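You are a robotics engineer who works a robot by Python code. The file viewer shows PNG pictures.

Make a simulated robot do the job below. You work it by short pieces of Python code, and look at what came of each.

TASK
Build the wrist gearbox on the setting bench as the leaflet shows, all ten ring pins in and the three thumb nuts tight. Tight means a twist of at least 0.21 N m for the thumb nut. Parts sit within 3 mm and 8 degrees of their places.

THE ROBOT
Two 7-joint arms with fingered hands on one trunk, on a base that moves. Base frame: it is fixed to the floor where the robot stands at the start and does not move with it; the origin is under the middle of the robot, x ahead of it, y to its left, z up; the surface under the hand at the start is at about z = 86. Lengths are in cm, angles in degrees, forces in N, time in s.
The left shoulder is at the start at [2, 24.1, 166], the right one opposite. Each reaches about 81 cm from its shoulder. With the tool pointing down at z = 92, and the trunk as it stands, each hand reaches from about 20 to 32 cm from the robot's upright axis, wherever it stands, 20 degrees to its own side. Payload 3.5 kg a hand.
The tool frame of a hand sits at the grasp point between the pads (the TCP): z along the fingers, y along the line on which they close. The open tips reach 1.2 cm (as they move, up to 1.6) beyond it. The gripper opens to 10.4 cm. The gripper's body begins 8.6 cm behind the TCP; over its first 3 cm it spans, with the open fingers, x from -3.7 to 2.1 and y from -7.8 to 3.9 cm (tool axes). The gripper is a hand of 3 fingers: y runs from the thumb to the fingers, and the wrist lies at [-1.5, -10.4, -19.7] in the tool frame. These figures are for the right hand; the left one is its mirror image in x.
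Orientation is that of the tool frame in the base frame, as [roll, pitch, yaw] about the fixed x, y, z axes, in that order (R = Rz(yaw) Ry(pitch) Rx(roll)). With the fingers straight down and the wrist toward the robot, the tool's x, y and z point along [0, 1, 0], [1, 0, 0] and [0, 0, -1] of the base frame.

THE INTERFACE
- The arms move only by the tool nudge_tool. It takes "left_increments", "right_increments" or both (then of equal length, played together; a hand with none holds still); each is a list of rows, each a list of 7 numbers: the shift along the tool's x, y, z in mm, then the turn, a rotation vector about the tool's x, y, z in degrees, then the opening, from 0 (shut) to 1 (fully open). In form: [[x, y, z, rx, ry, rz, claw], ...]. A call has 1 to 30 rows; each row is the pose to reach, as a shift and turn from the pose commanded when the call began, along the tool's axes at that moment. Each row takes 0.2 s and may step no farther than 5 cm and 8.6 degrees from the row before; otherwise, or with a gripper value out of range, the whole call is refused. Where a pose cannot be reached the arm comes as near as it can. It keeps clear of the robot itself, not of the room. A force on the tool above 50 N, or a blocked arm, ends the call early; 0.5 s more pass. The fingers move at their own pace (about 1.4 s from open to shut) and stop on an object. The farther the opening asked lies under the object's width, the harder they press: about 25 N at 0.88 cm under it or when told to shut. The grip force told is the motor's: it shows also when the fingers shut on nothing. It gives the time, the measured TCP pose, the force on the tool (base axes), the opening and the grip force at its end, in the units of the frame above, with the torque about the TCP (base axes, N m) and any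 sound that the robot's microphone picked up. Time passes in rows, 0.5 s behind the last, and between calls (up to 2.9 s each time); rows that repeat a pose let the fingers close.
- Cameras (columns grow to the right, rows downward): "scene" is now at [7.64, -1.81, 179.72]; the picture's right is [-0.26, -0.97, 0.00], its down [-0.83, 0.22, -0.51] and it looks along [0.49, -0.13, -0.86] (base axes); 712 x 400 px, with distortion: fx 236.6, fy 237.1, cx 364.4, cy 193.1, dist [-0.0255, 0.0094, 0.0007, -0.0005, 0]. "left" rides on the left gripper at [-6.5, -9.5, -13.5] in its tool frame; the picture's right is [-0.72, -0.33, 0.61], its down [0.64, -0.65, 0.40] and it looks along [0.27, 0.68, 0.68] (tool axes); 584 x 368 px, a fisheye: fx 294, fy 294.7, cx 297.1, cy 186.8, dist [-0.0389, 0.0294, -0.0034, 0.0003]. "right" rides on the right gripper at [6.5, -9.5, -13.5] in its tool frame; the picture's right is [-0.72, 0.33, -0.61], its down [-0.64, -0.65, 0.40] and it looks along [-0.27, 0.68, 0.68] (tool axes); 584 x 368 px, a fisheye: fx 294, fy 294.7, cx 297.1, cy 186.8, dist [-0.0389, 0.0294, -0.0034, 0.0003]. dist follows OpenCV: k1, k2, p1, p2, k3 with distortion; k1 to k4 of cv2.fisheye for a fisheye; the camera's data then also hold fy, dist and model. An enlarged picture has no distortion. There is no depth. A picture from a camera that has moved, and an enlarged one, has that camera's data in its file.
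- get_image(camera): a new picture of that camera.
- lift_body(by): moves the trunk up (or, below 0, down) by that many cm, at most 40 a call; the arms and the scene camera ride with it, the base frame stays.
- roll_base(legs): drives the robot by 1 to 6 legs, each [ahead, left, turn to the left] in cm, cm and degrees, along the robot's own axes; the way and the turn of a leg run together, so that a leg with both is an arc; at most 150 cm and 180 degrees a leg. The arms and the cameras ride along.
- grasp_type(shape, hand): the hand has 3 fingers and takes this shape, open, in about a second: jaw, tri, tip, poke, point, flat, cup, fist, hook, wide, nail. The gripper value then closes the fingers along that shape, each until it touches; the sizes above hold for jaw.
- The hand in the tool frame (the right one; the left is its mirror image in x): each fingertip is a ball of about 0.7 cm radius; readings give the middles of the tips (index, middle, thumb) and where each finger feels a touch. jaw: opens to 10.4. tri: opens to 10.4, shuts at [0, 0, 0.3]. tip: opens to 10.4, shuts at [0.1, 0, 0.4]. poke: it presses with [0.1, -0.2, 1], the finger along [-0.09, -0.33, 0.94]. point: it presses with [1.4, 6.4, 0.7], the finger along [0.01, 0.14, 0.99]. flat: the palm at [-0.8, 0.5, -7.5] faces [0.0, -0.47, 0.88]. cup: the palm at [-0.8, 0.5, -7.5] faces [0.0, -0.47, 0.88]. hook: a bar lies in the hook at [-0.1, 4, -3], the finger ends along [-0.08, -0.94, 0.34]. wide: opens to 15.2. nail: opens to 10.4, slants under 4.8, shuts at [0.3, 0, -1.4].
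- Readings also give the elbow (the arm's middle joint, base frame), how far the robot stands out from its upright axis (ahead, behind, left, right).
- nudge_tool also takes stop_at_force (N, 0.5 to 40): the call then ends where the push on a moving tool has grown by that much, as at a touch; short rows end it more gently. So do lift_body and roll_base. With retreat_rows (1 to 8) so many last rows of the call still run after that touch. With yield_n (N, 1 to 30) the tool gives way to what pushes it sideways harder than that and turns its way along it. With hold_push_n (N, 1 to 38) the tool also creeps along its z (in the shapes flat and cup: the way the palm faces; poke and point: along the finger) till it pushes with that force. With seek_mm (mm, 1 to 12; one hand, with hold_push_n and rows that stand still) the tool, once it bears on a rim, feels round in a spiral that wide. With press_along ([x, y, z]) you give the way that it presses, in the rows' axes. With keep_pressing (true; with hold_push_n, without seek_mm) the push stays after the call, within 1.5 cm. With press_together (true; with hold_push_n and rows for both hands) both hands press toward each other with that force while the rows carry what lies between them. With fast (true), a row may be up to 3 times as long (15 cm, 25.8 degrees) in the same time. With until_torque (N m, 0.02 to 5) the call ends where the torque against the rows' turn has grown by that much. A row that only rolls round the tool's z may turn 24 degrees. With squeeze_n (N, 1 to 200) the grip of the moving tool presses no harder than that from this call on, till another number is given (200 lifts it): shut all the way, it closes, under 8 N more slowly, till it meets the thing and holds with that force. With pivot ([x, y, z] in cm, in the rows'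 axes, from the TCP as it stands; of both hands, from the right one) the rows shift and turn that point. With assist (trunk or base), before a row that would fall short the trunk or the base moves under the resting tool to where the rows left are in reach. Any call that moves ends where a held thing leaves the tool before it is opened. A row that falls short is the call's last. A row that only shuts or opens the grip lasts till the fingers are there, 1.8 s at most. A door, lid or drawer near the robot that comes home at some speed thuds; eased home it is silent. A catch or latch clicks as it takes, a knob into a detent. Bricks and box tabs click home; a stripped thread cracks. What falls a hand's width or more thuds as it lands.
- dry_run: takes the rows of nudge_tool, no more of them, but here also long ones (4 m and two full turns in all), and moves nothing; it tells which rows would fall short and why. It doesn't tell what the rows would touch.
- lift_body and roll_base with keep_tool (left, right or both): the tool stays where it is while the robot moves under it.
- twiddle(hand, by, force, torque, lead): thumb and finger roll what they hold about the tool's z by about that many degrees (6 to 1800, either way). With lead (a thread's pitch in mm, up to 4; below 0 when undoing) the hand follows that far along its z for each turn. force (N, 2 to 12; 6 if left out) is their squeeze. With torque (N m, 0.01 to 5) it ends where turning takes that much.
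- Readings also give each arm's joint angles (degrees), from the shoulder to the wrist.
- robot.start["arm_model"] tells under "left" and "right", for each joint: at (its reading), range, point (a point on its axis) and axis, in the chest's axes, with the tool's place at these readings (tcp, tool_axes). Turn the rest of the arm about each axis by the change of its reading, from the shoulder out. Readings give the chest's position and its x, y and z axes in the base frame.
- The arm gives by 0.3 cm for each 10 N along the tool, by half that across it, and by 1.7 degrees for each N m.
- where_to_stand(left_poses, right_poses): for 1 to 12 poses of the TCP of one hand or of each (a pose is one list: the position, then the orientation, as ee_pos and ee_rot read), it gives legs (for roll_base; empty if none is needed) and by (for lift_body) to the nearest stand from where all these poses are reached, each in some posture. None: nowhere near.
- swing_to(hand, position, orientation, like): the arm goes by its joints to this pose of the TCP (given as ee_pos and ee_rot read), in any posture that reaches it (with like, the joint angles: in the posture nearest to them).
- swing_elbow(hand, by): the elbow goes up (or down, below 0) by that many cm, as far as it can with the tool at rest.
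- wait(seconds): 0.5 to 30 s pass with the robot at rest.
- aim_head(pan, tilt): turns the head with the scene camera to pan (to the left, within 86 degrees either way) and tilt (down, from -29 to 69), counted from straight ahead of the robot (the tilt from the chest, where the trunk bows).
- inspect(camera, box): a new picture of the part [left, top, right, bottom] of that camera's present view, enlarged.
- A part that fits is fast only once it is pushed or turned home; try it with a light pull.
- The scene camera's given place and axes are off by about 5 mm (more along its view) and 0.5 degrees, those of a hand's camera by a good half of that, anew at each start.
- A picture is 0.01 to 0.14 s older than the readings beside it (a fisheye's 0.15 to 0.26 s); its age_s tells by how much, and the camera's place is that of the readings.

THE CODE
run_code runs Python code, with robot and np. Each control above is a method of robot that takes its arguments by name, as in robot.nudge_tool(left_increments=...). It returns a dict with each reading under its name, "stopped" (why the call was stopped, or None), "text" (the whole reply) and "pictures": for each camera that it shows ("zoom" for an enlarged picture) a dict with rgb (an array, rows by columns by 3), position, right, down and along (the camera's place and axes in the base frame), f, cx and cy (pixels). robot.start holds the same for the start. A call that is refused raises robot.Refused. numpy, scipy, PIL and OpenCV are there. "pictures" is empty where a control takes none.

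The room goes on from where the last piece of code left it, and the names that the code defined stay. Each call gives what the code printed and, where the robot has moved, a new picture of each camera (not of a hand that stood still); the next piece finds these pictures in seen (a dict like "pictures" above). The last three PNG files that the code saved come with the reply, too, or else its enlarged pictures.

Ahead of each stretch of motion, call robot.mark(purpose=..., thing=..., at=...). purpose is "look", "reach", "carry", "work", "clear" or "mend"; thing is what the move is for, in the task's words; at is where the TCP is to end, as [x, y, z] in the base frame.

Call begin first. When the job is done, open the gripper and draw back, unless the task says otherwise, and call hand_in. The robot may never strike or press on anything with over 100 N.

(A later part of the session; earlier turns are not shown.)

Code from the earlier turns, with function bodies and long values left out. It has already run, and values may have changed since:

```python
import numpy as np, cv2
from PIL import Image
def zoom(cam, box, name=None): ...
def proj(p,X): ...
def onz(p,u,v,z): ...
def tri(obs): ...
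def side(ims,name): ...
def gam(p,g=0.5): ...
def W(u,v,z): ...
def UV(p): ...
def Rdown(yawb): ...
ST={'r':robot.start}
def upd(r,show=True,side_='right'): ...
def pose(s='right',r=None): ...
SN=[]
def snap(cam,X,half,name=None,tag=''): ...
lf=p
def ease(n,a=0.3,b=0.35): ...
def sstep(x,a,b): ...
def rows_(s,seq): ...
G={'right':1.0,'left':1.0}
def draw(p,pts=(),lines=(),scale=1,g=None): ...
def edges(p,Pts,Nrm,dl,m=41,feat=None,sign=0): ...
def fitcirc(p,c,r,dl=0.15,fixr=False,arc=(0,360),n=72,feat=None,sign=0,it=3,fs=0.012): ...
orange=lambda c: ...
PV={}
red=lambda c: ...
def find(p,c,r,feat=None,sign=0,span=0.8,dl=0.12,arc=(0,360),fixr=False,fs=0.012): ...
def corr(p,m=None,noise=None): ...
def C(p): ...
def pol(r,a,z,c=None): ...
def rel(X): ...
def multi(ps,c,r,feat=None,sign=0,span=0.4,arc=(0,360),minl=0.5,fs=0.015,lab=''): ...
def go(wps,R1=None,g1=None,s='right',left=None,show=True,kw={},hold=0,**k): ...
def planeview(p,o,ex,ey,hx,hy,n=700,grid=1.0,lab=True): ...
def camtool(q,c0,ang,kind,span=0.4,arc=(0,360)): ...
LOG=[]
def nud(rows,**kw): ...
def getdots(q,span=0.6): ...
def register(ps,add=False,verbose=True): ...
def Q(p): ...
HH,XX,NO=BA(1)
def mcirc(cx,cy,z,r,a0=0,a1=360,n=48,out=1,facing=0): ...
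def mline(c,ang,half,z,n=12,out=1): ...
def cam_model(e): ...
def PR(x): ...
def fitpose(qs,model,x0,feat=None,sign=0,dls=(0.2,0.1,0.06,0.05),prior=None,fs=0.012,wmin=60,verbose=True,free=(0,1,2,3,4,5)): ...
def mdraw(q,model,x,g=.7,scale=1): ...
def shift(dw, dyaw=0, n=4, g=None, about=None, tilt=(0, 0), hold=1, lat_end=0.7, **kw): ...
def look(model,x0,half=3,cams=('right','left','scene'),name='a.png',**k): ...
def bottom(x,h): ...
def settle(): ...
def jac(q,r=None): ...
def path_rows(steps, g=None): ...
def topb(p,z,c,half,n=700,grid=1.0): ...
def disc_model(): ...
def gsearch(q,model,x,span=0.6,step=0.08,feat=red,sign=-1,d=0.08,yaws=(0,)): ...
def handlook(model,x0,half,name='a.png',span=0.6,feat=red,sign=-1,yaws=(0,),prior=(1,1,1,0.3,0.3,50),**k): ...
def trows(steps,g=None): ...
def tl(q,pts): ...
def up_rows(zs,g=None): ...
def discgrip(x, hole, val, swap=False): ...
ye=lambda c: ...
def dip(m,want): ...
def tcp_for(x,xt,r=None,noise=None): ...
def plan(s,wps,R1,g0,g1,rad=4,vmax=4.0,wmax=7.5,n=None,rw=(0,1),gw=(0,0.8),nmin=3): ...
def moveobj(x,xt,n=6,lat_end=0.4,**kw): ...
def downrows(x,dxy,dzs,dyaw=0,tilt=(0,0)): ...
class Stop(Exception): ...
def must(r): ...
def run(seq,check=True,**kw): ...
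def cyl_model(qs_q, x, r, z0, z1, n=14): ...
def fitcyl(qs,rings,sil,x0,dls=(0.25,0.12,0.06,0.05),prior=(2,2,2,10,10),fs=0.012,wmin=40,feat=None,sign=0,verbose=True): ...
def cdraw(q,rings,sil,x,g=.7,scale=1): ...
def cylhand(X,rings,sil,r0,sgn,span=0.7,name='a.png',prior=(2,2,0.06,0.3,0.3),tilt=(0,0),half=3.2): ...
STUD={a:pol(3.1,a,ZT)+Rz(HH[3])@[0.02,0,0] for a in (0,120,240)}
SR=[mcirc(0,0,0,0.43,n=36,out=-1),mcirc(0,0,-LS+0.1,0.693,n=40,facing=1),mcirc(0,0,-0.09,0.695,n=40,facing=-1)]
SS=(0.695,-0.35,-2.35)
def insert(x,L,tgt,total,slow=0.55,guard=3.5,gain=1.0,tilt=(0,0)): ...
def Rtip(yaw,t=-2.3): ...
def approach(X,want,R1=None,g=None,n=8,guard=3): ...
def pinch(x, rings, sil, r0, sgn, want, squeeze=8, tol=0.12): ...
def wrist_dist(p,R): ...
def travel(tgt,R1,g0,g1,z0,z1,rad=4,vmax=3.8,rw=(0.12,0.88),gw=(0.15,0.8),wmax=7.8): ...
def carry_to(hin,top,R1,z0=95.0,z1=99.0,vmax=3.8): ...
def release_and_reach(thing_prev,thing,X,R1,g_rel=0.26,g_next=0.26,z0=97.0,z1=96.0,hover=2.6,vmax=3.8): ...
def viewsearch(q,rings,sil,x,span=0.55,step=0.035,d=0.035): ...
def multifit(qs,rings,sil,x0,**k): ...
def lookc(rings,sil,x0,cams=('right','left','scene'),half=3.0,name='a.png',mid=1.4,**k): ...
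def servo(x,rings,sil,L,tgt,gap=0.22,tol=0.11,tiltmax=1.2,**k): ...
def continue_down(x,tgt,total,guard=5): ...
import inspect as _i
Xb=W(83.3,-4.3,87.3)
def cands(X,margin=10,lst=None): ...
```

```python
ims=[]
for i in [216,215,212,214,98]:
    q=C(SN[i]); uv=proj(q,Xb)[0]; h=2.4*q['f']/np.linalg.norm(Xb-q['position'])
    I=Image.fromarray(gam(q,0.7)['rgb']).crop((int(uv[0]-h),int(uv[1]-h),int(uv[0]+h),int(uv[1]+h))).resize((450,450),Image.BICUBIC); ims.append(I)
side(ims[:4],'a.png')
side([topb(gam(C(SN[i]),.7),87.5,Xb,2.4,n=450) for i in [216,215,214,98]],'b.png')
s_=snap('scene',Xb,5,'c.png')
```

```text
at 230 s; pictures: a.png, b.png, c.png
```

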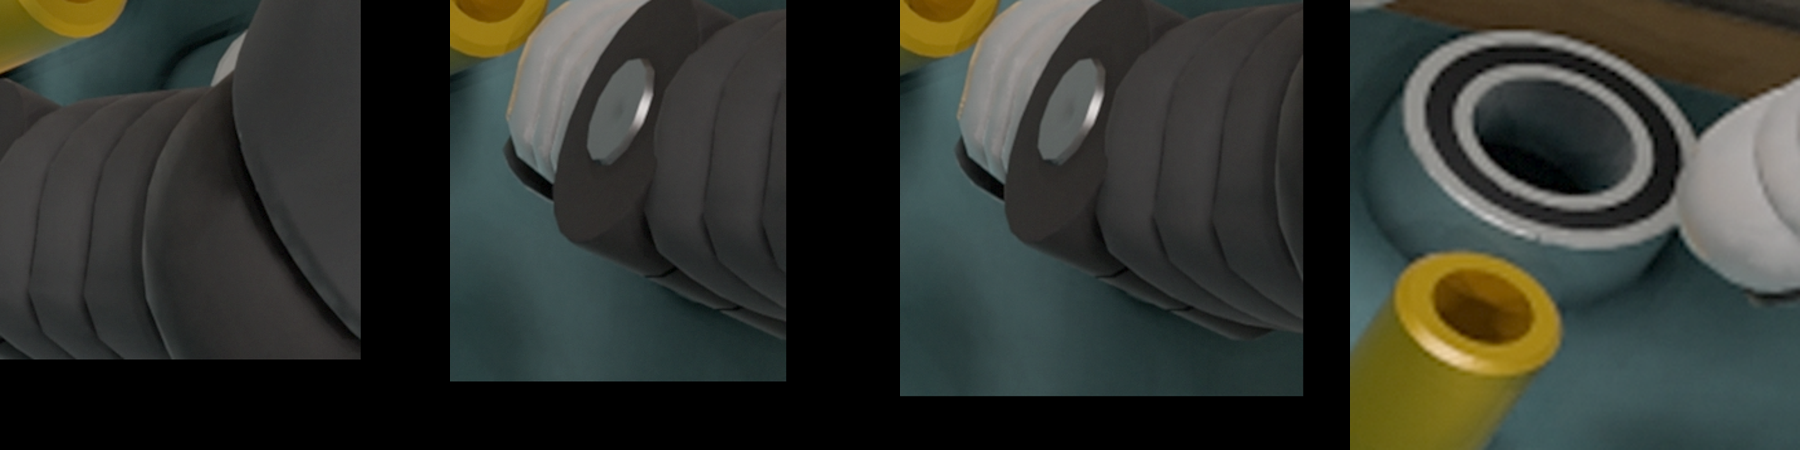

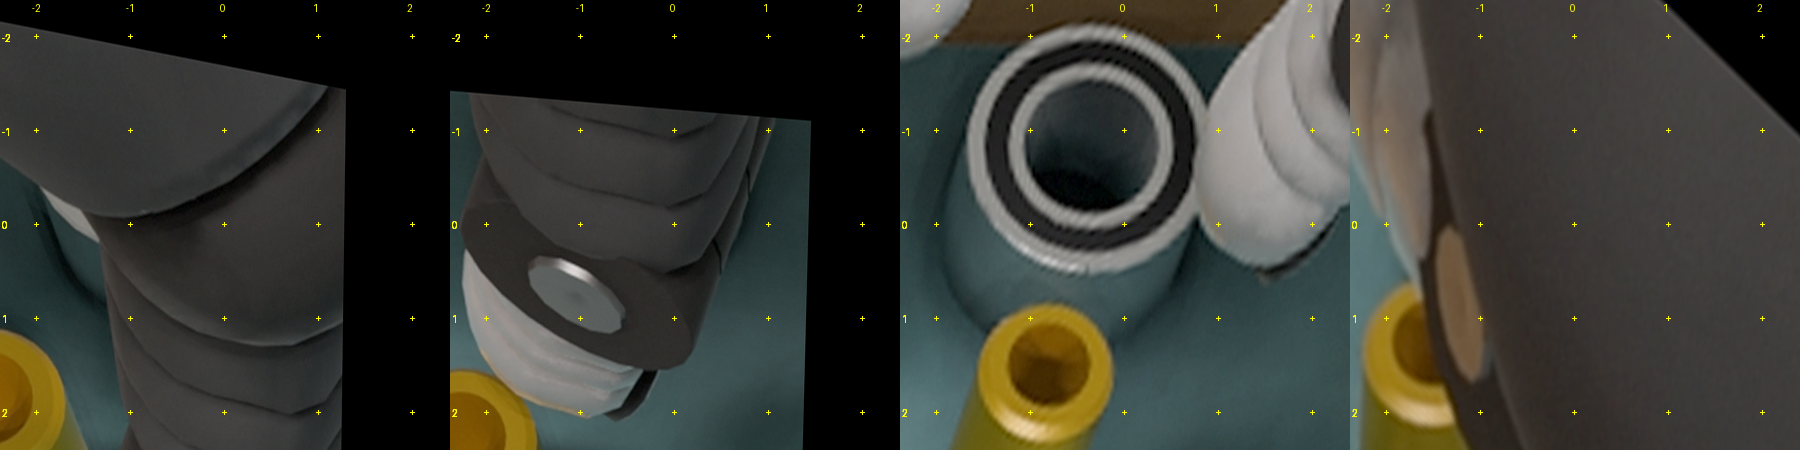

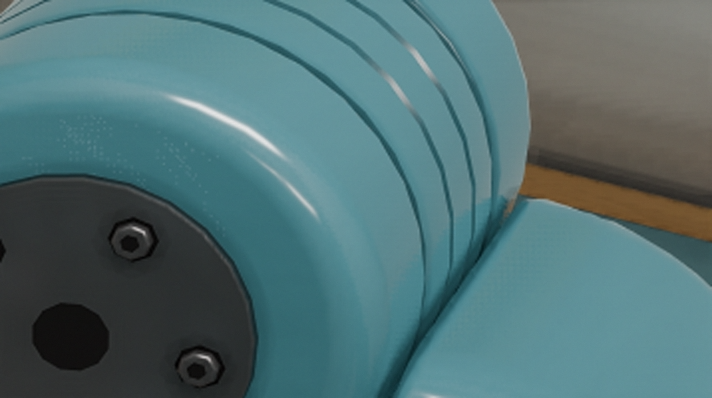

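```python
q=corr(SN[214])
c0=W(83.83,-3.8,87.8)
for r0,sg in [(1.27,-1),(1.11,1),(0.88,-1),(0.72,1)]:
    f=find(q,c0,r0,red,sg,0.3,dl=0.07); print(r0,UV(f['c']),f['r'],f['inl'])
f=find(q,W(83.83,-3.8,86.85),1.3,red,1,0.3,dl=0.1,arc=(100,230),fixr=True); print(UV(f['c']),f['r'],f['inl'])
draw(q,lines=[f['E']],g=.7).save('a.png')
lf2=zoom('scene',[175,75,310,180],'b.png')
print([ (k,globals()[k]['rgb'].shape) for k in ['lf','la','lb']])
Image.fromarray(lf['rgb']).save('c.png')
```

```text
1.27 [83.776 -3.813 87.8  ] 1.3108360571144702 0.9027777777777778
1.11 [83.808 -3.82  87.8  ] 1.1240571399571353 1.0
0.88 [83.806 -3.824 87.8  ] 0.8757986113342143 1.0
0.72 [83.814 -3.825 87.8  ] 0.7110408681112556 1.0
[83.539 -3.624 86.85 ] 1.3 0.5555555555555556
[('lf', (584, 584, 3)), ('la', (398, 712, 3)), ('lb', (584, 584, 3))]
at 230 s; pictures: a.png, b.png, c.png
```

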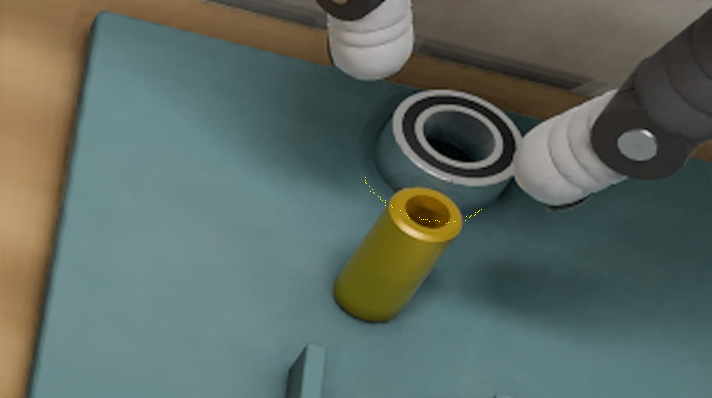

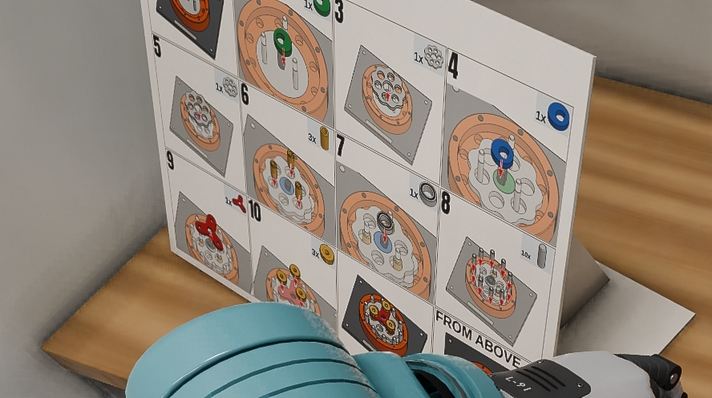

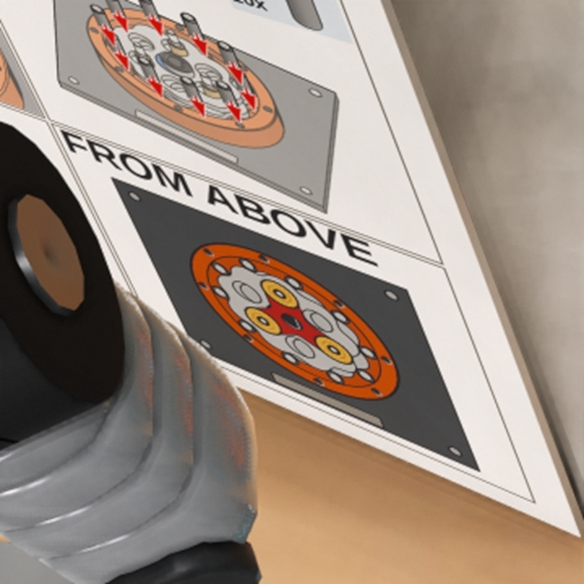

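```python
XX['bear']=W(83.75,-3.8,87.82)
for psi in [45,55,60,65,70,80,90]:
    R1=Rdown(psi); p=W(83.75,-3.8,86.15)
    seq=[(pose()[0]+[0,0,5],pose()[1],0.3),(p+[0,0,6],R1,0.35),(p,R1,0.35)]
    t=robot.dry_run(right_increments=rows_('right',seq))['text']
    print(psi,round(wrist_dist(p,R1),1),t[:400])
for a,rows,kw,r in LOG:
    if kw.get('hold_push_n'): print(r['time'],UV(np.array(r['right_ee_pos'])),r['right_ee_rot'],kw,r['right_width'],r['right_joint angles'],round(wrist_dist(*pose('right',r)),1))
print(ST['r']['text'])
```

```text
45 54.3 every row is in reach
right fingertips at the last pose, as now bent (base frame): [[80.9, -24.3, 85.9], [80.2, -25.8, 91.7], [78.9, -25.5, 86.0]]
55 55.9 every row is in reach
right fingertips at the last pose, as now bent (base frame): [[80.8, -24.2, 85.9], [80.4, -25.7, 91.7], [79.0, -25.6, 86.0]]
60 56.7 every row is in reach
right fingertips at the last pose, as now bent (base frame): [[80.7, -24.1, 85.9], [80.5, -25.7, 91.7], [79.1, -25.7, 86.0]]
65 57.5 every row is in reach
right fingertips at the last pose, as now bent (base frame): [[80.6, -24.1, 85.9], [80.5, -25.7, 91.7], [79.2, -25.8, 86.0]]
70 58.3 every row is in reach
right fingertips at the last pose, as now bent (base frame): [[80.6, -24.0, 85.9], [80.6, -25.6, 91.7], [79.2, -25.9, 86.0]]
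80 60.0 right hand would fall short: row 3 (row 3: the arm is stretched; short by 3.8 cm and 0.0 degrees; the last pose is in reach with the trunk moved by -15.0 cm; with assist the robot looks for a place from which the rows are in reach)
right fingertips at the last pose, as now bent (base frame): [[80.4, -23.9, 85.9], [80.7, -25.5, 91.7], [79.4, -26.0, 86.0]]
90 61.7 right hand would fall short: row 2, 3 (row 2: the arm is stretched; short by 1.2 cm and 0.0 degrees; the last pose is in reach with the trunk moved by -20.0 cm; with assist the robot looks for a place from which the rows are in reach)
right fingertips at the last pose, as now bent (base frame): [[80.2, -23.9, 85.9], [80.8, -25.4, 91.7], [79.6, -26.1, 86.0]]
28.8 [ 50.504 -30.877  86.19 ] [179.6, -0.1, 89.3] {'hold_push_n': 3} 4.02 [-45.8, 9.0, 65.3, 103.1, 72.9, -56.8, -44.7] 40.5
29.7 [ 50.474 -30.76   86.11 ] [179.7, -0.2, 89.4] {'hold_push_n': 3, 'squeeze_n': 8} 2.75 [-45.9, 8.8, 65.3, 103.4, 72.8, -56.9, -44.5] 40.5
122.6 [ 82.179 -21.882  86.04 ] [-179.9, 0.0, 12.3] {'hold_push_n': 3} 4.07 [21.0, 37.9, 15.6, 59.7, -6.0, -77.5, 72.4] 53.4
123.3 [ 82.173 -21.739  86.2  ] [180.0, -0.1, 12.3] {'hold_push_n': 3} 4.11 [21.0, 37.7, 15.5, 59.7, -6.2, -77.4, 72.7] 53.2
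124.2 [ 82.156 -21.712  86.15 ] [179.8, 0.0, 12.5] {'hold_push_n': 3, 'squeeze_n': 8} 2.65 [21.0, 37.7, 15.5, 59.8, -6.2, -77.4, 72.7] 53.2
time: 230.4
left_ee_pos: [48.42, 24.98, 97.93]
left_ee_rot: [-179.9, 0.0, 63.6]
left_ft_force: [-0.1, 0.9, 0.4]
left_mean force: [0.27, 0.06, -0.13]
left_torque: [0.01, -0.02, -0.02]
left_width: 10.34
left_finger_force: 0.0
left_shape: jaw
left_fingertips: [[-0.58, 5.77, 0.31], [1.14, 5.92, 0.42], [-0.04, -5.84, 0.16]]
left_joint angles: [36.4, 26.3, -54.5, 125.4, 32.3, -82.6, 22.5]
left_elbow: [22.16, 49.78, 106.93]
right_ee_pos: [58.54, 4.42, 92.15]
right_ee_rot: [177.2, 3.3, 165.6]
right_ft_force: [-1.8, 0.3, 0.0]
right_mean force: [-1.49, 0.08, 0.02]
right_torque: [0.01, -0.01, -0.01]
right_width: 0.99
right_finger_force: 3.3
right_shape: tip
right_fingertips: [[0.11, 0.98, 0.41], [-0.85, -0.26, -5.37], [0.06, -1.3, 0.28]]
right_touch: [[-0.08, 0.52, 0.37], -, [-0.07, -0.69, 0.31]]
right_joint angles: [7.5, 38.1, -16.4, 118.8, 53.3, -68.8, -26.1]
right_elbow: [37.49, -27.05, 105.9]
trunk travel left (down, up): [-39.3, 36.1]
robot x, y, heading: [14.93, 9.56, 20.4]
stands out: [43.5, 24.0, 42.4, 49.5]
chest position: [17.03, 10.36, 129.91]
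chest axes: [[0.9351, 0.3483, -0.0649], [-0.3491, 0.9371, -0.0001], [0.0608, 0.0227, 0.9979]]
head pan, tilt: [-15.1, 59.3]
at 230 s; pictures: scene
```

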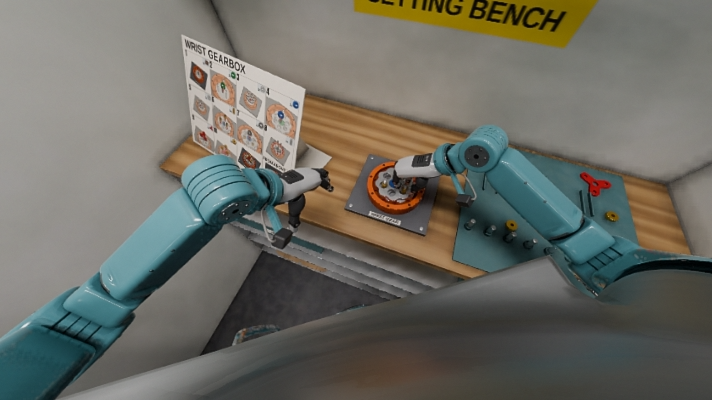

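```python
MBR=[mcirc(0,0,0,1.124,out=-1),mcirc(0,0,0,0.876,out=1),mcirc(0,0,0,0.711,out=-1,n=36)]
RB=Rdown(66)
robot.mark(purpose='clear',thing='third sleeve',at=list(pose()[0]+[0,0,4]))
r=nud([[0,0,0,0,0,0,0.26]])
xs4=lookc(SR,SS,np.r_[STUD[240][:2],91.65,0,0,0],name='b.png',mid=0.5)
if abs(xs4[2]-91.65)>0.25: raise Stop('sleeve not down')
robot.mark(purpose='reach',thing='bearing',at=list(W(83.75,-3.8,86.15)))
tg=W(80.8,-3.2,91.5)
must(run(travel(tg,RB,0.26,0.5,97.5,95.0,rad=3)))
upd(robot.grasp_type(shape='nail',hand='right')); G['right']=1.0
settle()
xb=handlook(MBR,np.r_[XX['bear'],0,0,0],3.0,prior=(1,1,0.3,0.3,0.3,0.01))
qb1=SN[-1]; qb1s=snap('scene',XX['bear'],5,'c.png')
```

```text
t 232.1 stop None | uvz [55.716 19.215 92.17 ] rot [177.2, 3.3, 165.6] yawb 90.20 F [0.1, -0.2, -0.2] T [0.0, 0.02, -0.01] w 2.71 gf 0.0 tips [[0.07, 2.17, 0.38], [-0.79, -0.32, -4.87], [0.06, -2.15, 0.29]] q [7.5, 38.1, -16.4, 118.7, 53.3, -68.8, -26.2] elb [ 43. -17. 106.]
  >> left_mean force: [-0.11, 0.05, 0.1]
  >> right_mean force: [-0.56, 0.06, -0.1]
  >> right joints allow a turn about the tool's z of: [80.0, -200.0]
cyl rel [-1.541 -2.693 91.651] uv [56.04  18.98  91.651] tilt [0.007 0.823] inl [0.66, 0.61, 0.66]
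t 235.5 stop None | uvz [80.752 -3.508 91.49 ] rot [180.0, 0.3, 141.3] yawb 65.90 F [0.1, -0.2, 0.4] T [0.0, 0.02, 0.0] w 5.01 gf 0.1 tips [[0.04, 3.27, 0.39], [-0.96, -0.45, -4.7], [0.06, -3.35, 0.27]] q [22.9, 50.5, 0.7, 62.6, 76.8, -69.2, -57.4] elb [ 50. -18. 113.]
  >> right joints allow a turn about the tool's z of: [180.0, -30.0]
t 236.4 stop None | uvz [80.742 -3.511 91.51 ] rot [-179.9, 0.3, 141.1] yawb 65.70 F [0.0, 0.4, 0.7] T [-0.01, 0.02, -0.01] w 9.48 gf 0.1 tips [[0.0, 5.51, 0.38], [-0.96, -0.45, -4.7], [-0.02, -5.84, 0.17]] q [22.9, 50.5, 0.7, 62.7, 76.8, -69.2, -57.3] elb [ 50. -18. 113.]
pose rel [ 26.271 -25.407  88.004] tilt(u,v axes) [0.383 0.034] yaw 14.55 inl [0.8]
  uv [83.873 -3.709 88.004] in tool [-2.916  1.114  3.52 ]
at 237 s; pictures: scene, right, b.png, a.png, c.png
```

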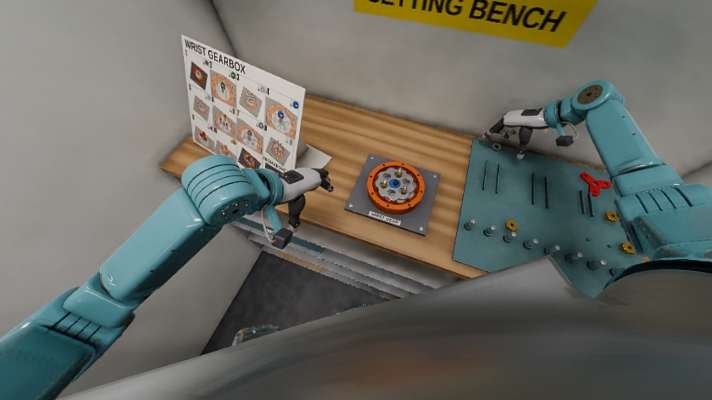

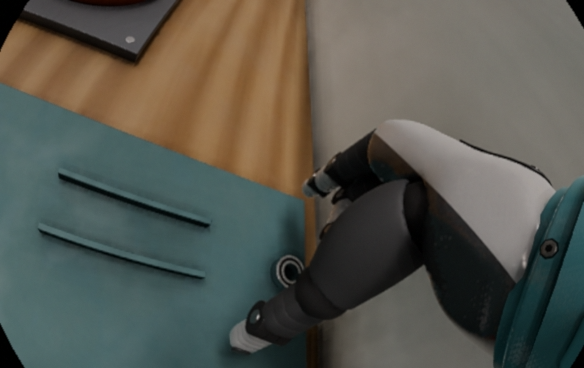

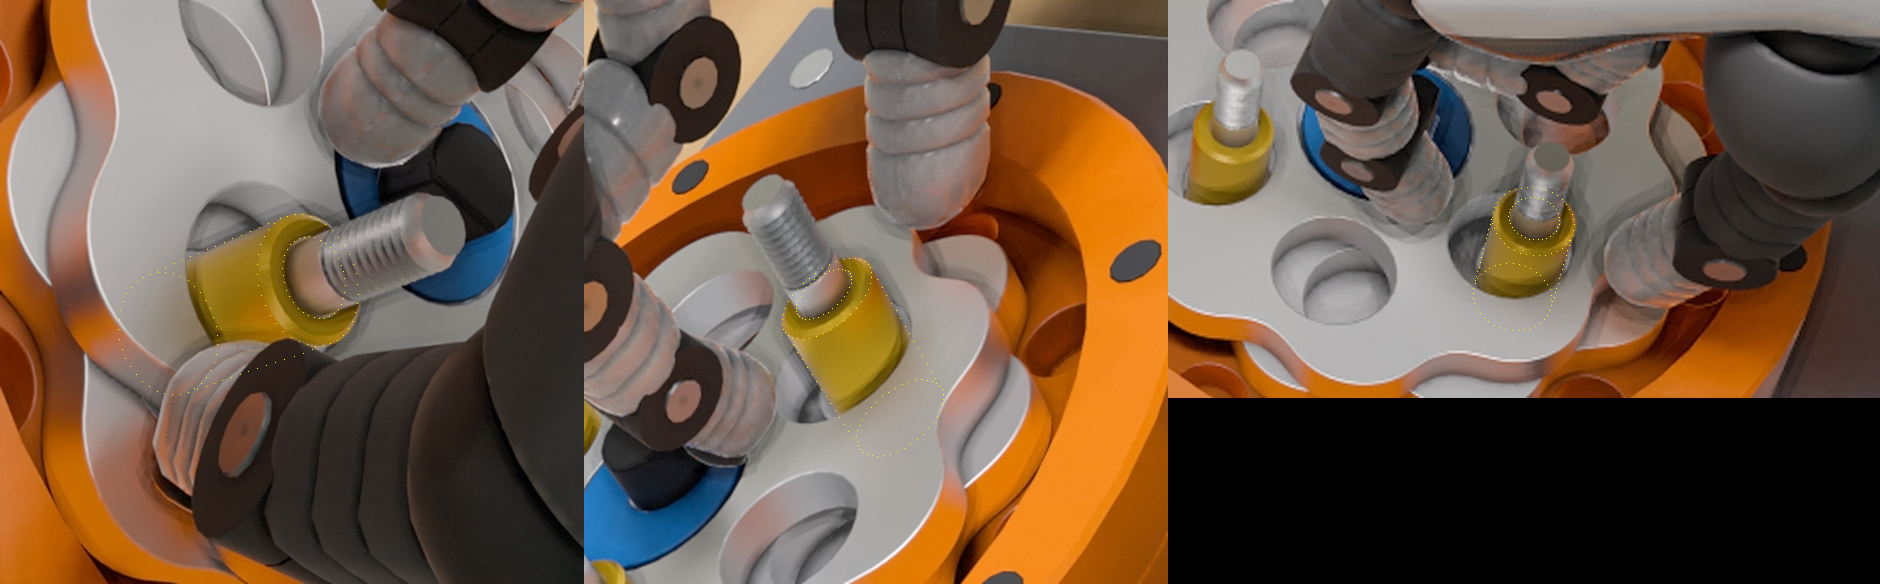

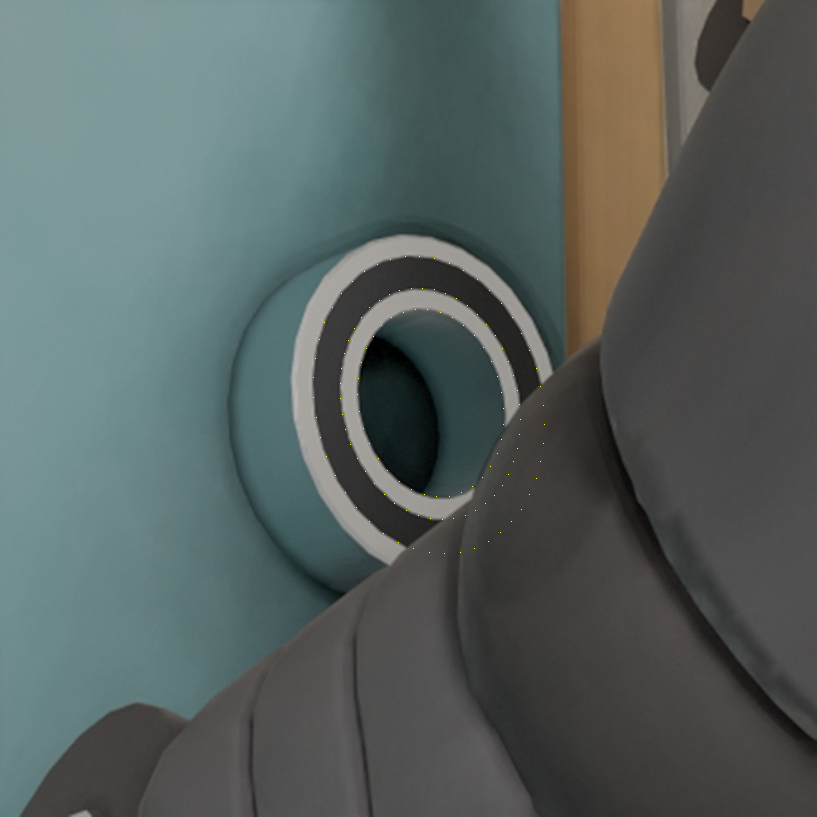

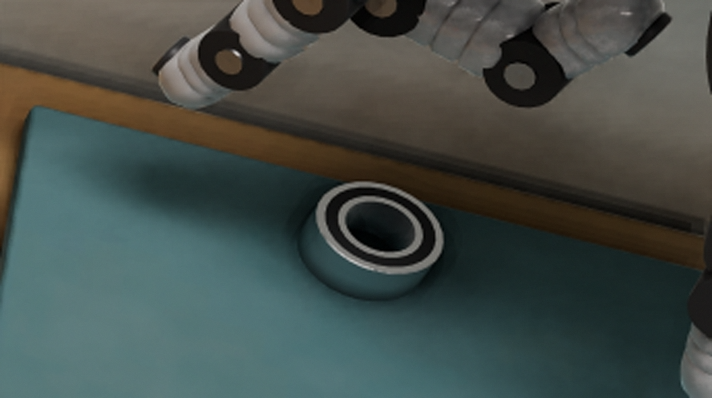

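```python
q=corr(qb1); qs_=corr(qb1s)
for h in (0.9,1.0,1.1):
    f=find(q,xb[:3]-[0,0,h],0.711,red,1,0.2,dl=0.08,arc=(-60,60),fixr=True); f2=find(q,xb[:3]-[0,0,h],1.3,red,-1,0.2,dl=0.08,arc=(130,250),fixr=True)
    print(h,UV(f['c'])-UV(xb[:3]),f['inl'],UV(f2['c'])-UV(xb[:3]),f2['inl'])
xx=fitpose([q,qs_],MBR,xb,feat=red,sign=-1,prior=(1,1,1,.3,.3,.01),dls=(0.2,0.1,0.06)); print(UV(xx[:3]))
HV={}
for c in ('scene','left'):
    p=snap(c,pol(0,0,HH[2]),8.5); register(p); HV[c]=Q(p)
side([topb(gam(HV[c],.7),90.64,HH[:3],7.5,n=800) for c in HV],'a.png')
MV={}
for k,X,h in [('car',W(79,-32.5,87.3),6),('n0',W(57,-9.5,87.5),4),('n1',W(69,-35,87.5),4),('n2',W(61,-37.5,87.5),4),('p0',W(54,0.8,89.5),4),('p2',W(54,-8.9,89.5),4)]:
    MV[k]=snap('scene',X,h)
ims=[Image.fromarray(gam(MV[k],.8)['rgb']).resize((600,335)) for k in MV]
side(ims[:3],'b.png'); side(ims[3:],'c.png')
```

```text
0.9 [ 0.04   0.011 -0.9  ] 0.9722222222222222 [ 0.046 -0.001 -0.9  ] 0.9444444444444444
1.0 [ 0.116  0.042 -1.   ] 0.9583333333333334 [ 0.109  0.027 -1.   ] 0.9583333333333334
1.1 [ 0.193  0.073 -1.1  ] 0.9583333333333334 [ 0.173  0.057 -1.1  ] 0.9444444444444444
pose rel [ 26.262 -25.411  88.015] tilt(u,v axes) [0.403 0.206] yaw 14.55 inl [0.8, 0.2]
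[83.863 -3.713 88.015]
reg scene [0, 1, 2, 3, 4, 5, 6, 7] [ 0.054  0.023  0.061 -0.02   0.06  -0.016] rms 0.004
reg left [1, 2, 3, 4, 5, 6] [ 0.032 -0.002  0.003  0.051  0.133 -0.019] rms 0.006
at 237 s; pictures: a.png, b.png, c.png
```

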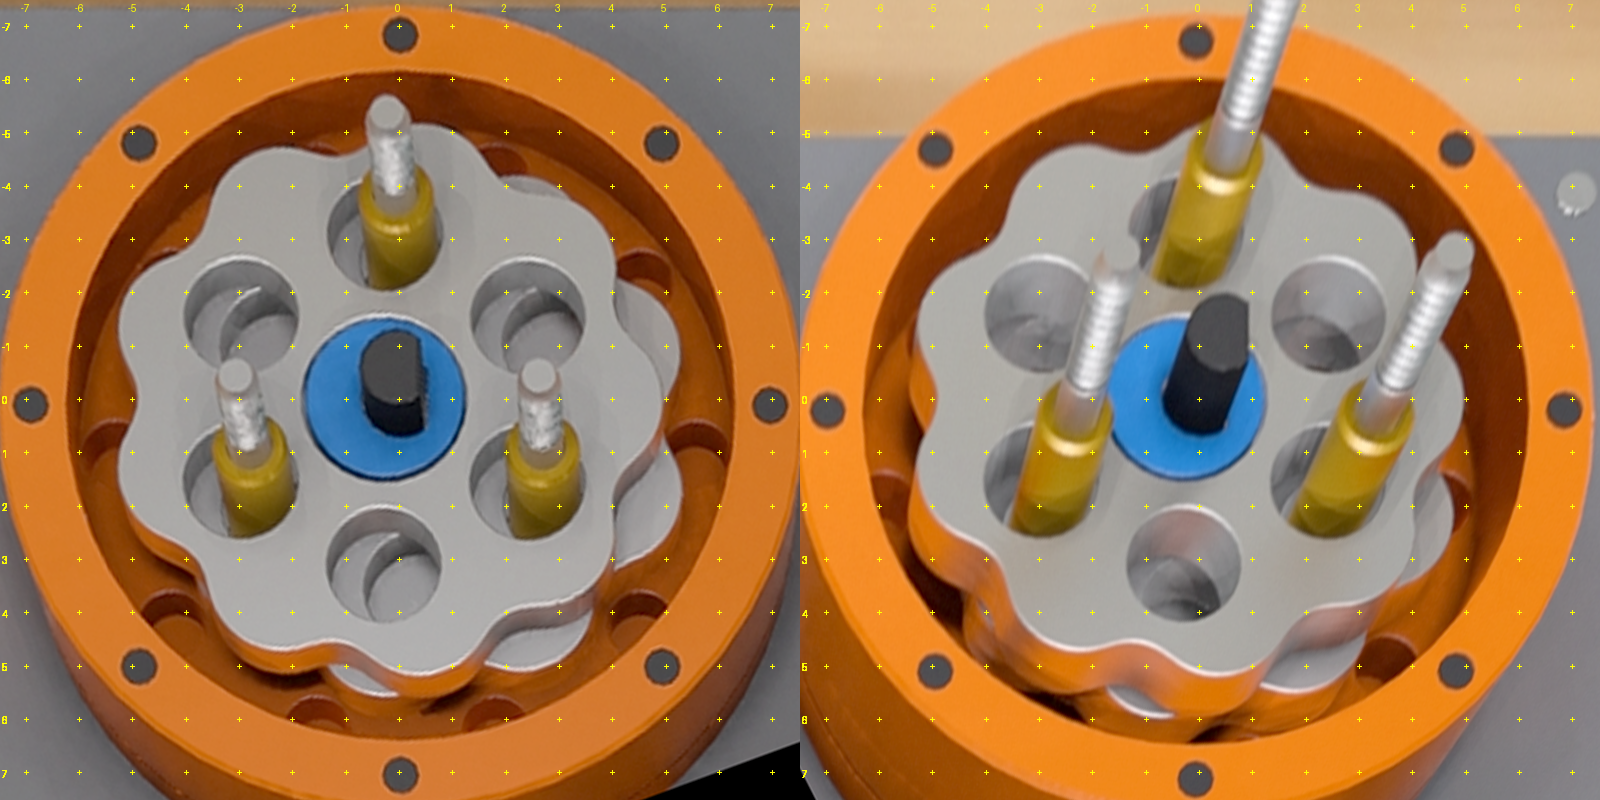

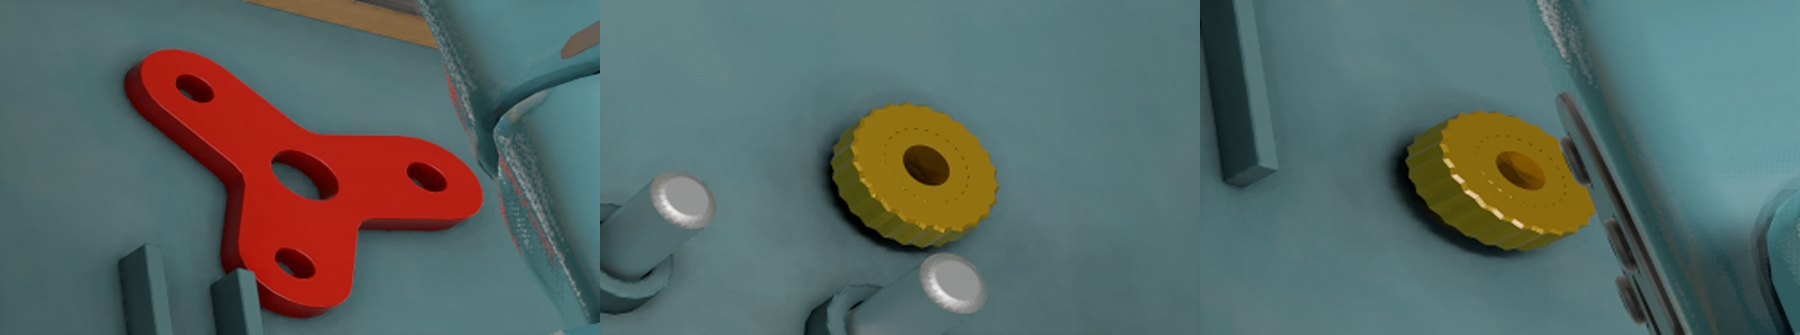

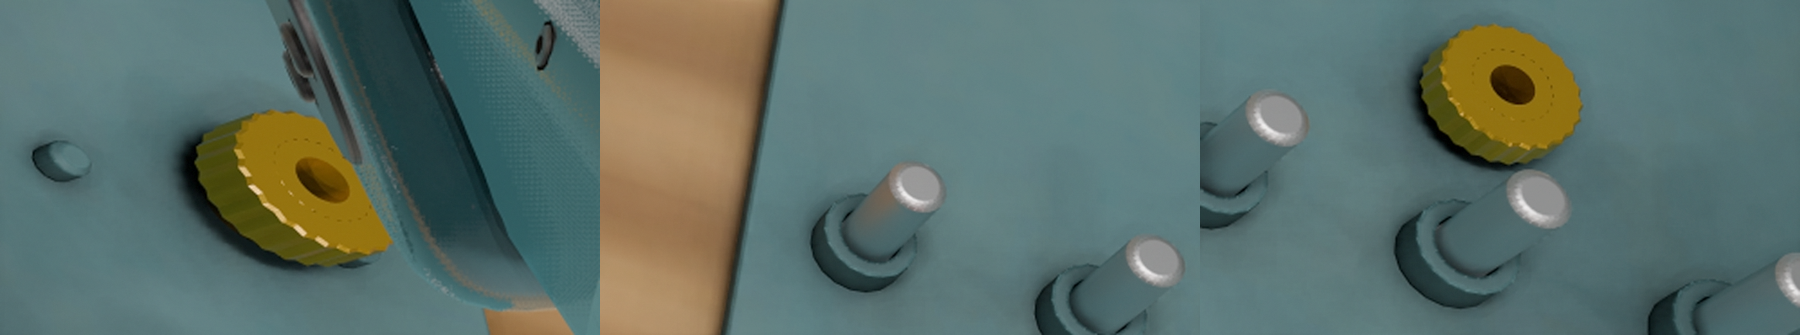

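```python
for a,rows,kw,r in LOG:
    if r['right_shape']=='nail': print(r['time'],np.round(UV(np.array(r['right_ee_pos'])),2),'g',rows[-1][6],kw,'w',r['right_width'],r['right_finger_force'],r['right_fingertips'],r.get('right_touch'))
```

```text
28.8 [ 50.5  -30.88  86.19] g 0.375 {'hold_push_n': 3} w 4.02 0.0 [[0.16, 2.58, -1.37], [-0.88, -0.39, -4.73], [0.2, -2.76, -1.48]] [[0.49, 2.18, -0.73], None, [0.07, -2.95, -0.7]]
29.7 [ 50.47 -30.76  86.11] g 0.0 {'hold_push_n': 3, 'squeeze_n': 8} w 2.75 7.2 [[0.26, 1.89, -1.34], [-0.88, -0.39, -4.73], [0.2, -2.32, -1.54]] [[0.51, 1.39, -1.01], None, [0.23, -1.64, -1.27]]
31.6 [ 50.45 -30.86  89.73] g 0.0 {} w 2.41 8.4 [[0.13, 1.99, -1.41], [-0.85, -0.26, -5.81], [0.19, -2.12, -1.49]] [[0.1, 1.4, -1.17], None, [-0.01, -1.46, -1.11]]
36.8 [57.7  21.54 93.37] g 0.0 {} w 2.36 8.4 [[0.13, 1.99, -1.41], [-0.85, -0.26, -5.81], [0.19, -2.12, -1.49]] [[0.1, 1.39, -1.24], None, [0.01, -1.43, -1.1]]
38.2 [57.7  21.46 91.36] g 0.0 {'stop_at_force': 3} w 2.36 7.4 [[0.13, 1.99, -1.41], [-0.85, -0.26, -5.81], [0.19, -2.12, -1.49]] [[0.12, 1.39, -1.26], None, [-0.03, -1.48, -1.08]]
39.5 [57.35 21.49 90.92] g 0.0 {} w 2.36 7.7 [[0.13, 1.99, -1.41], [-0.85, -0.26, -5.81], [0.19, -2.12, -1.49]] [[0.09, 1.4, -1.26], None, [0.02, -1.47, -1.16]]
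40.6 [57.54 21.56 91.04] g 0.0 {} w 2.36 7.8 [[0.13, 1.99, -1.41], [-0.85, -0.26, -5.81], [0.19, -2.12, -1.49]] [[0.1, 1.41, -1.23], None, [-0.06, -1.56, -1.09]]
43.8 [57.72 21.36 90.1 ] g 0.0 {'stop_at_force': 1.8} w 2.39 7.4 [[0.17, 1.93, -1.23], [-0.85, -0.26, -5.81], [0.19, -2.12, -1.49]] [[0.1, 1.38, -1.19], None, [-0.05, -1.49, -1.06]]
46.1 [57.47 21.52 88.8 ] g 0.0 {'stop_at_force': 4} w 2.34 7.7 [[0.25, 1.9, -1.31], [-0.85, -0.26, -5.81], [0.25, -2.08, -1.41]] [[-0.05, 1.42, -1.15], None, [0.15, -1.61, -1.04]]
48.1 [57.61 21.55 88.89] g 0.345 {} w 3.62 0.2 [[0.25, 2.45, -1.41], [-0.88, -0.48, -4.9], [0.09, -2.61, -1.51]] [None, [-0.4, 0.24, -2.72], None]
117.2 [ 80.55 -21.86  93.1 ] g 0.385 {} w 4.07 0.0 [[0.1, 2.74, -1.37], [-0.93, -0.41, -4.68], [0.13, -2.79, -1.46]] None
121.1 [ 82.24 -21.64  86.76] g 0.385 {'stop_at_force': 4} w 4.07 0.1 [[0.1, 2.74, -1.37], [-0.93, -0.41, -4.68], [0.13, -2.79, -1.46]] None
122.6 [ 82.18 -21.88  86.04] g 0.385 {'hold_push_n': 3} w 4.07 0.0 [[0.1, 2.74, -1.37], [-0.93, -0.41, -4.68], [0.13, -2.79, -1.46]] None
123.3 [ 82.17 -21.74  86.2 ] g 0.385 {'hold_push_n': 3} w 4.11 0.0 [[0.1, 2.74, -1.37], [-0.93, -0.41, -4.68], [0.13, -2.79, -1.46]] [[0.46, 2.47, -0.66], None, [-0.14, -2.36, -0.66]]
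124.2 [ 82.16 -21.71  86.15] g 0.0 {'hold_push_n': 3, 'squeeze_n': 8} w 2.65 4.4 [[0.15, 1.89, -1.42], [-0.93, -0.41, -4.68], [0.18, -2.24, -1.49]] [[0.44, 1.38, -0.97], None, [0.19, -1.7, -1.21]]
125.8 [ 82.09 -21.52  89.45] g 0.0 {} w 2.35 8.2 [[0.33, 1.87, -1.43], [-0.88, -0.33, -5.78], [0.17, -2.09, -1.46]] [[-0.03, 1.44, -1.08], None, [0.09, -1.63, -1.19]]
132.6 [57.94 22.02 93.47] g 0.0 {} w 2.38 7.9 [[0.28, 1.82, -1.45], [-0.96, -0.32, -5.88], [0.17, -2.09, -1.46]] [[-0.04, 1.33, -1.15], None, [0.08, -1.6, -1.16]]
134.8 [57.58 22.07 91.13] g 0.0 {'stop_at_force': 3} w 2.38 8.6 [[0.28, 1.82, -1.45], [-0.96, -0.32, -5.88], [0.17, -2.09, -1.46]] [[0.01, 1.37, -1.07], None, [0.12, -1.59, -1.17]]
138.2 [57.64 22.13 89.25] g 0.0 {'stop_at_force': 3} w 2.37 8.2 [[0.28, 1.82, -1.45], [-0.96, -0.32, -5.88], [0.17, -2.09, -1.46]] [[0.11, 1.39, -1.1], None, [0.05, -1.61, -1.12]]
140.2 [57.64 22.13 89.26] g 0.345 {} w 3.65 0.1 [[0.16, 2.46, -1.4], [-0.92, -0.38, -4.69], [0.16, -2.61, -1.54]] None
144.8 [ 70.58 -17.23  93.2 ] g 1.0 {} w 10.23 0.1 [[-0.02, 5.71, 0.18], [-0.92, -0.38, -4.69], [-0.01, -6.0, 0.16]] None
at 237 s; pictures: none, as the robot has not moved
```

```python
WN=np.array([0.15,-0.07,0])
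XB=W(83.8,-3.75,87.85)
p0,R0_=pose(); tg=XB-RB@WN; tg[2]=87.75
seq=[]
n=12
for i,f in enumerate(ease(n,0.25,0.4)):
    fl=sstep(f,0.0,0.75); fz=0.35*f+0.65*sstep(f,0.35,1.0)
    seq.append((np.r_[p0[:2]+(tg-p0)[:2]*fl,p0[2]+(tg[2]-p0[2])*fz],RB,max(0.355,1-0.17*(i+1))))
print(np.round([np.r_[UV(s[0]),s[2]] for s in seq],2))
must(run(seq,stop_at_force=3)); settle()
xb2=handlook(MBR,np.r_[XB,0,0,0],3.0,prior=(1,1,0.3,0.3,0.3,0.01))
qq=snap('scene',XB,5,'c.png')
```

```text
[[80.77 -3.51 91.49  0.83]
 [80.95 -3.53 91.41  0.66]
 [81.39 -3.56 91.27  0.49]
 [82.   -3.6  91.1   0.36]
 [82.66 -3.65 90.73  0.36]
 [83.28 -3.7  90.1   0.36]
 [83.78 -3.73 89.37  0.36]
 [83.97 -3.75 88.67  0.36]
 [83.97 -3.75 88.16  0.36]
 [83.97 -3.75 87.89  0.36]
 [83.97 -3.75 87.77  0.36]
 [83.97 -3.75 87.75  0.36]]
t 240.5 stop None | uvz [83.864 -3.514 87.83 ] rot [-179.9, 0.3, 141.1] yawb 65.70 F [0.2, 0.0, 0.2] T [-0.02, -0.02, 0.01] w 3.66 gf 0.0 tips [[0.22, 2.51, -1.35], [-0.96, -0.45, -4.7], [0.17, -2.63, -1.47]] q [38.9, 44.9, -4.5, 36.8, 74.3, -67.2, -73.2] elb [ 54. -13. 114.]
  >> right joints allow a turn about the tool's z of: [150.0, 0.0]
pose rel [ 26.337 -25.608  87.864] tilt(u,v axes) [-0.017  0.056] yaw 14.55 inl [0.9]
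  uv [83.939 -3.91  87.864] in tool [-0.222 -0.35  -0.013]
at 241 s; pictures: scene, right, a.png, c.png
```

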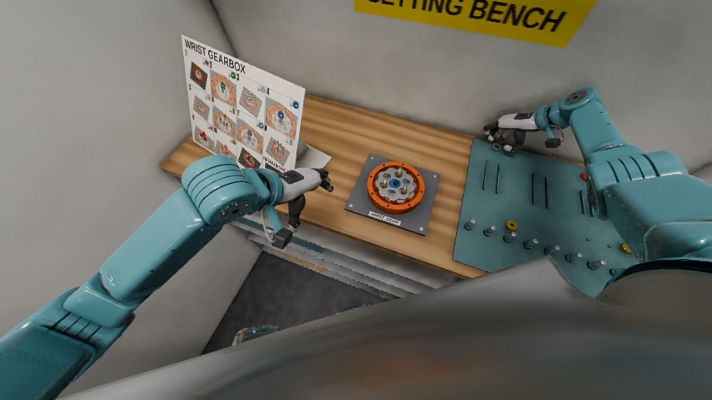

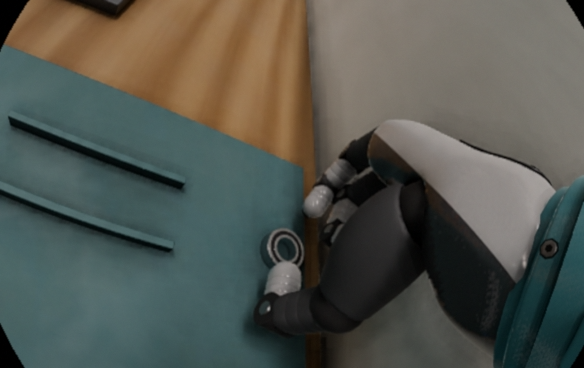

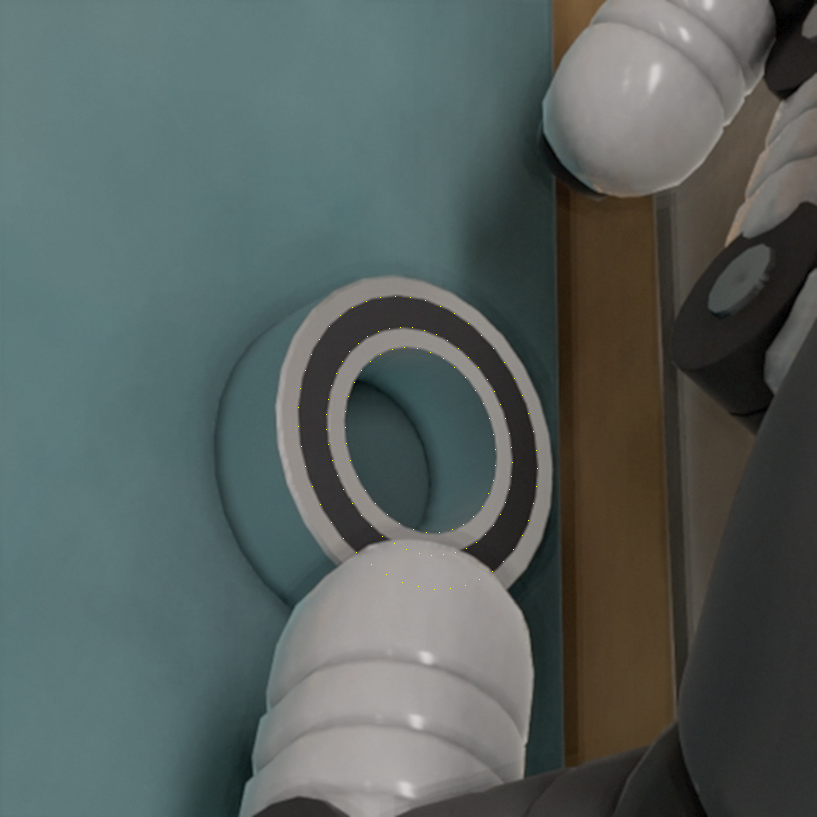

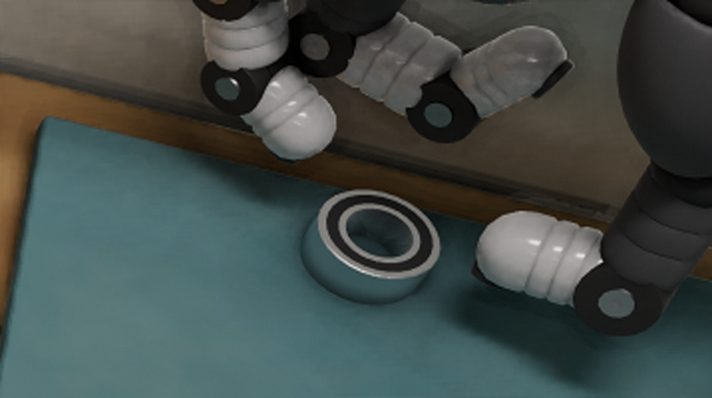

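```python
rows=[[-1.7,-1.2,0.6,0,0,0,0.355],[-3.3,-2.2,2.5,0,0,0,0.355],[-3.3,-2.2,6,0,0,0,0.355],[-3.3,-2.2,10,0,0,0,0.355],[-3.3,-2.2,13,0,0,0,0.355],[-3.3,-2.2,14.5,0,0,0,0.355]]
print(robot.dry_run(right_increments=rows)['text'])
r=nud(rows,stop_at_force=3); settle()
xb3=handlook(MBR,xb2,3.0,prior=(1,1,0.3,0.3,0.3,0.01))
qq=snap('scene',XB,5,'c.png')
```

```text
every row is in reach
right fingertips at the last pose, as now bent (base frame): [[81.7, -23.0, 87.8], [80.8, -25.9, 91.1], [78.5, -27.0, 87.9]]
t 242.7 stop None | uvz [84.082 -4.036 86.47 ] rot [-179.9, 0.3, 141.1] yawb 65.70 F [-0.1, 0.3, -0.3] T [-0.04, 0.02, 0.01] w 3.66 gf 0.0 tips [[0.22, 2.51, -1.35], [-0.96, -0.45, -4.7], [0.17, -2.63, -1.47]] q [43.1, 43.5, -4.9, 28.0, 74.1, -65.8, -79.4] elb [ 54. -12. 115.]
  >> right joints allow a turn about the tool's z of: [150.0, 0.0]
pose rel [ 26.297 -25.36   87.856] tilt(u,v axes) [-0.035  0.006] yaw 14.55 inl [1.0]
  uv [83.899 -3.662 87.856] in tool [ 0.301  0.247 -1.398]
at 243 s; pictures: scene, right, a.png, c.png
```

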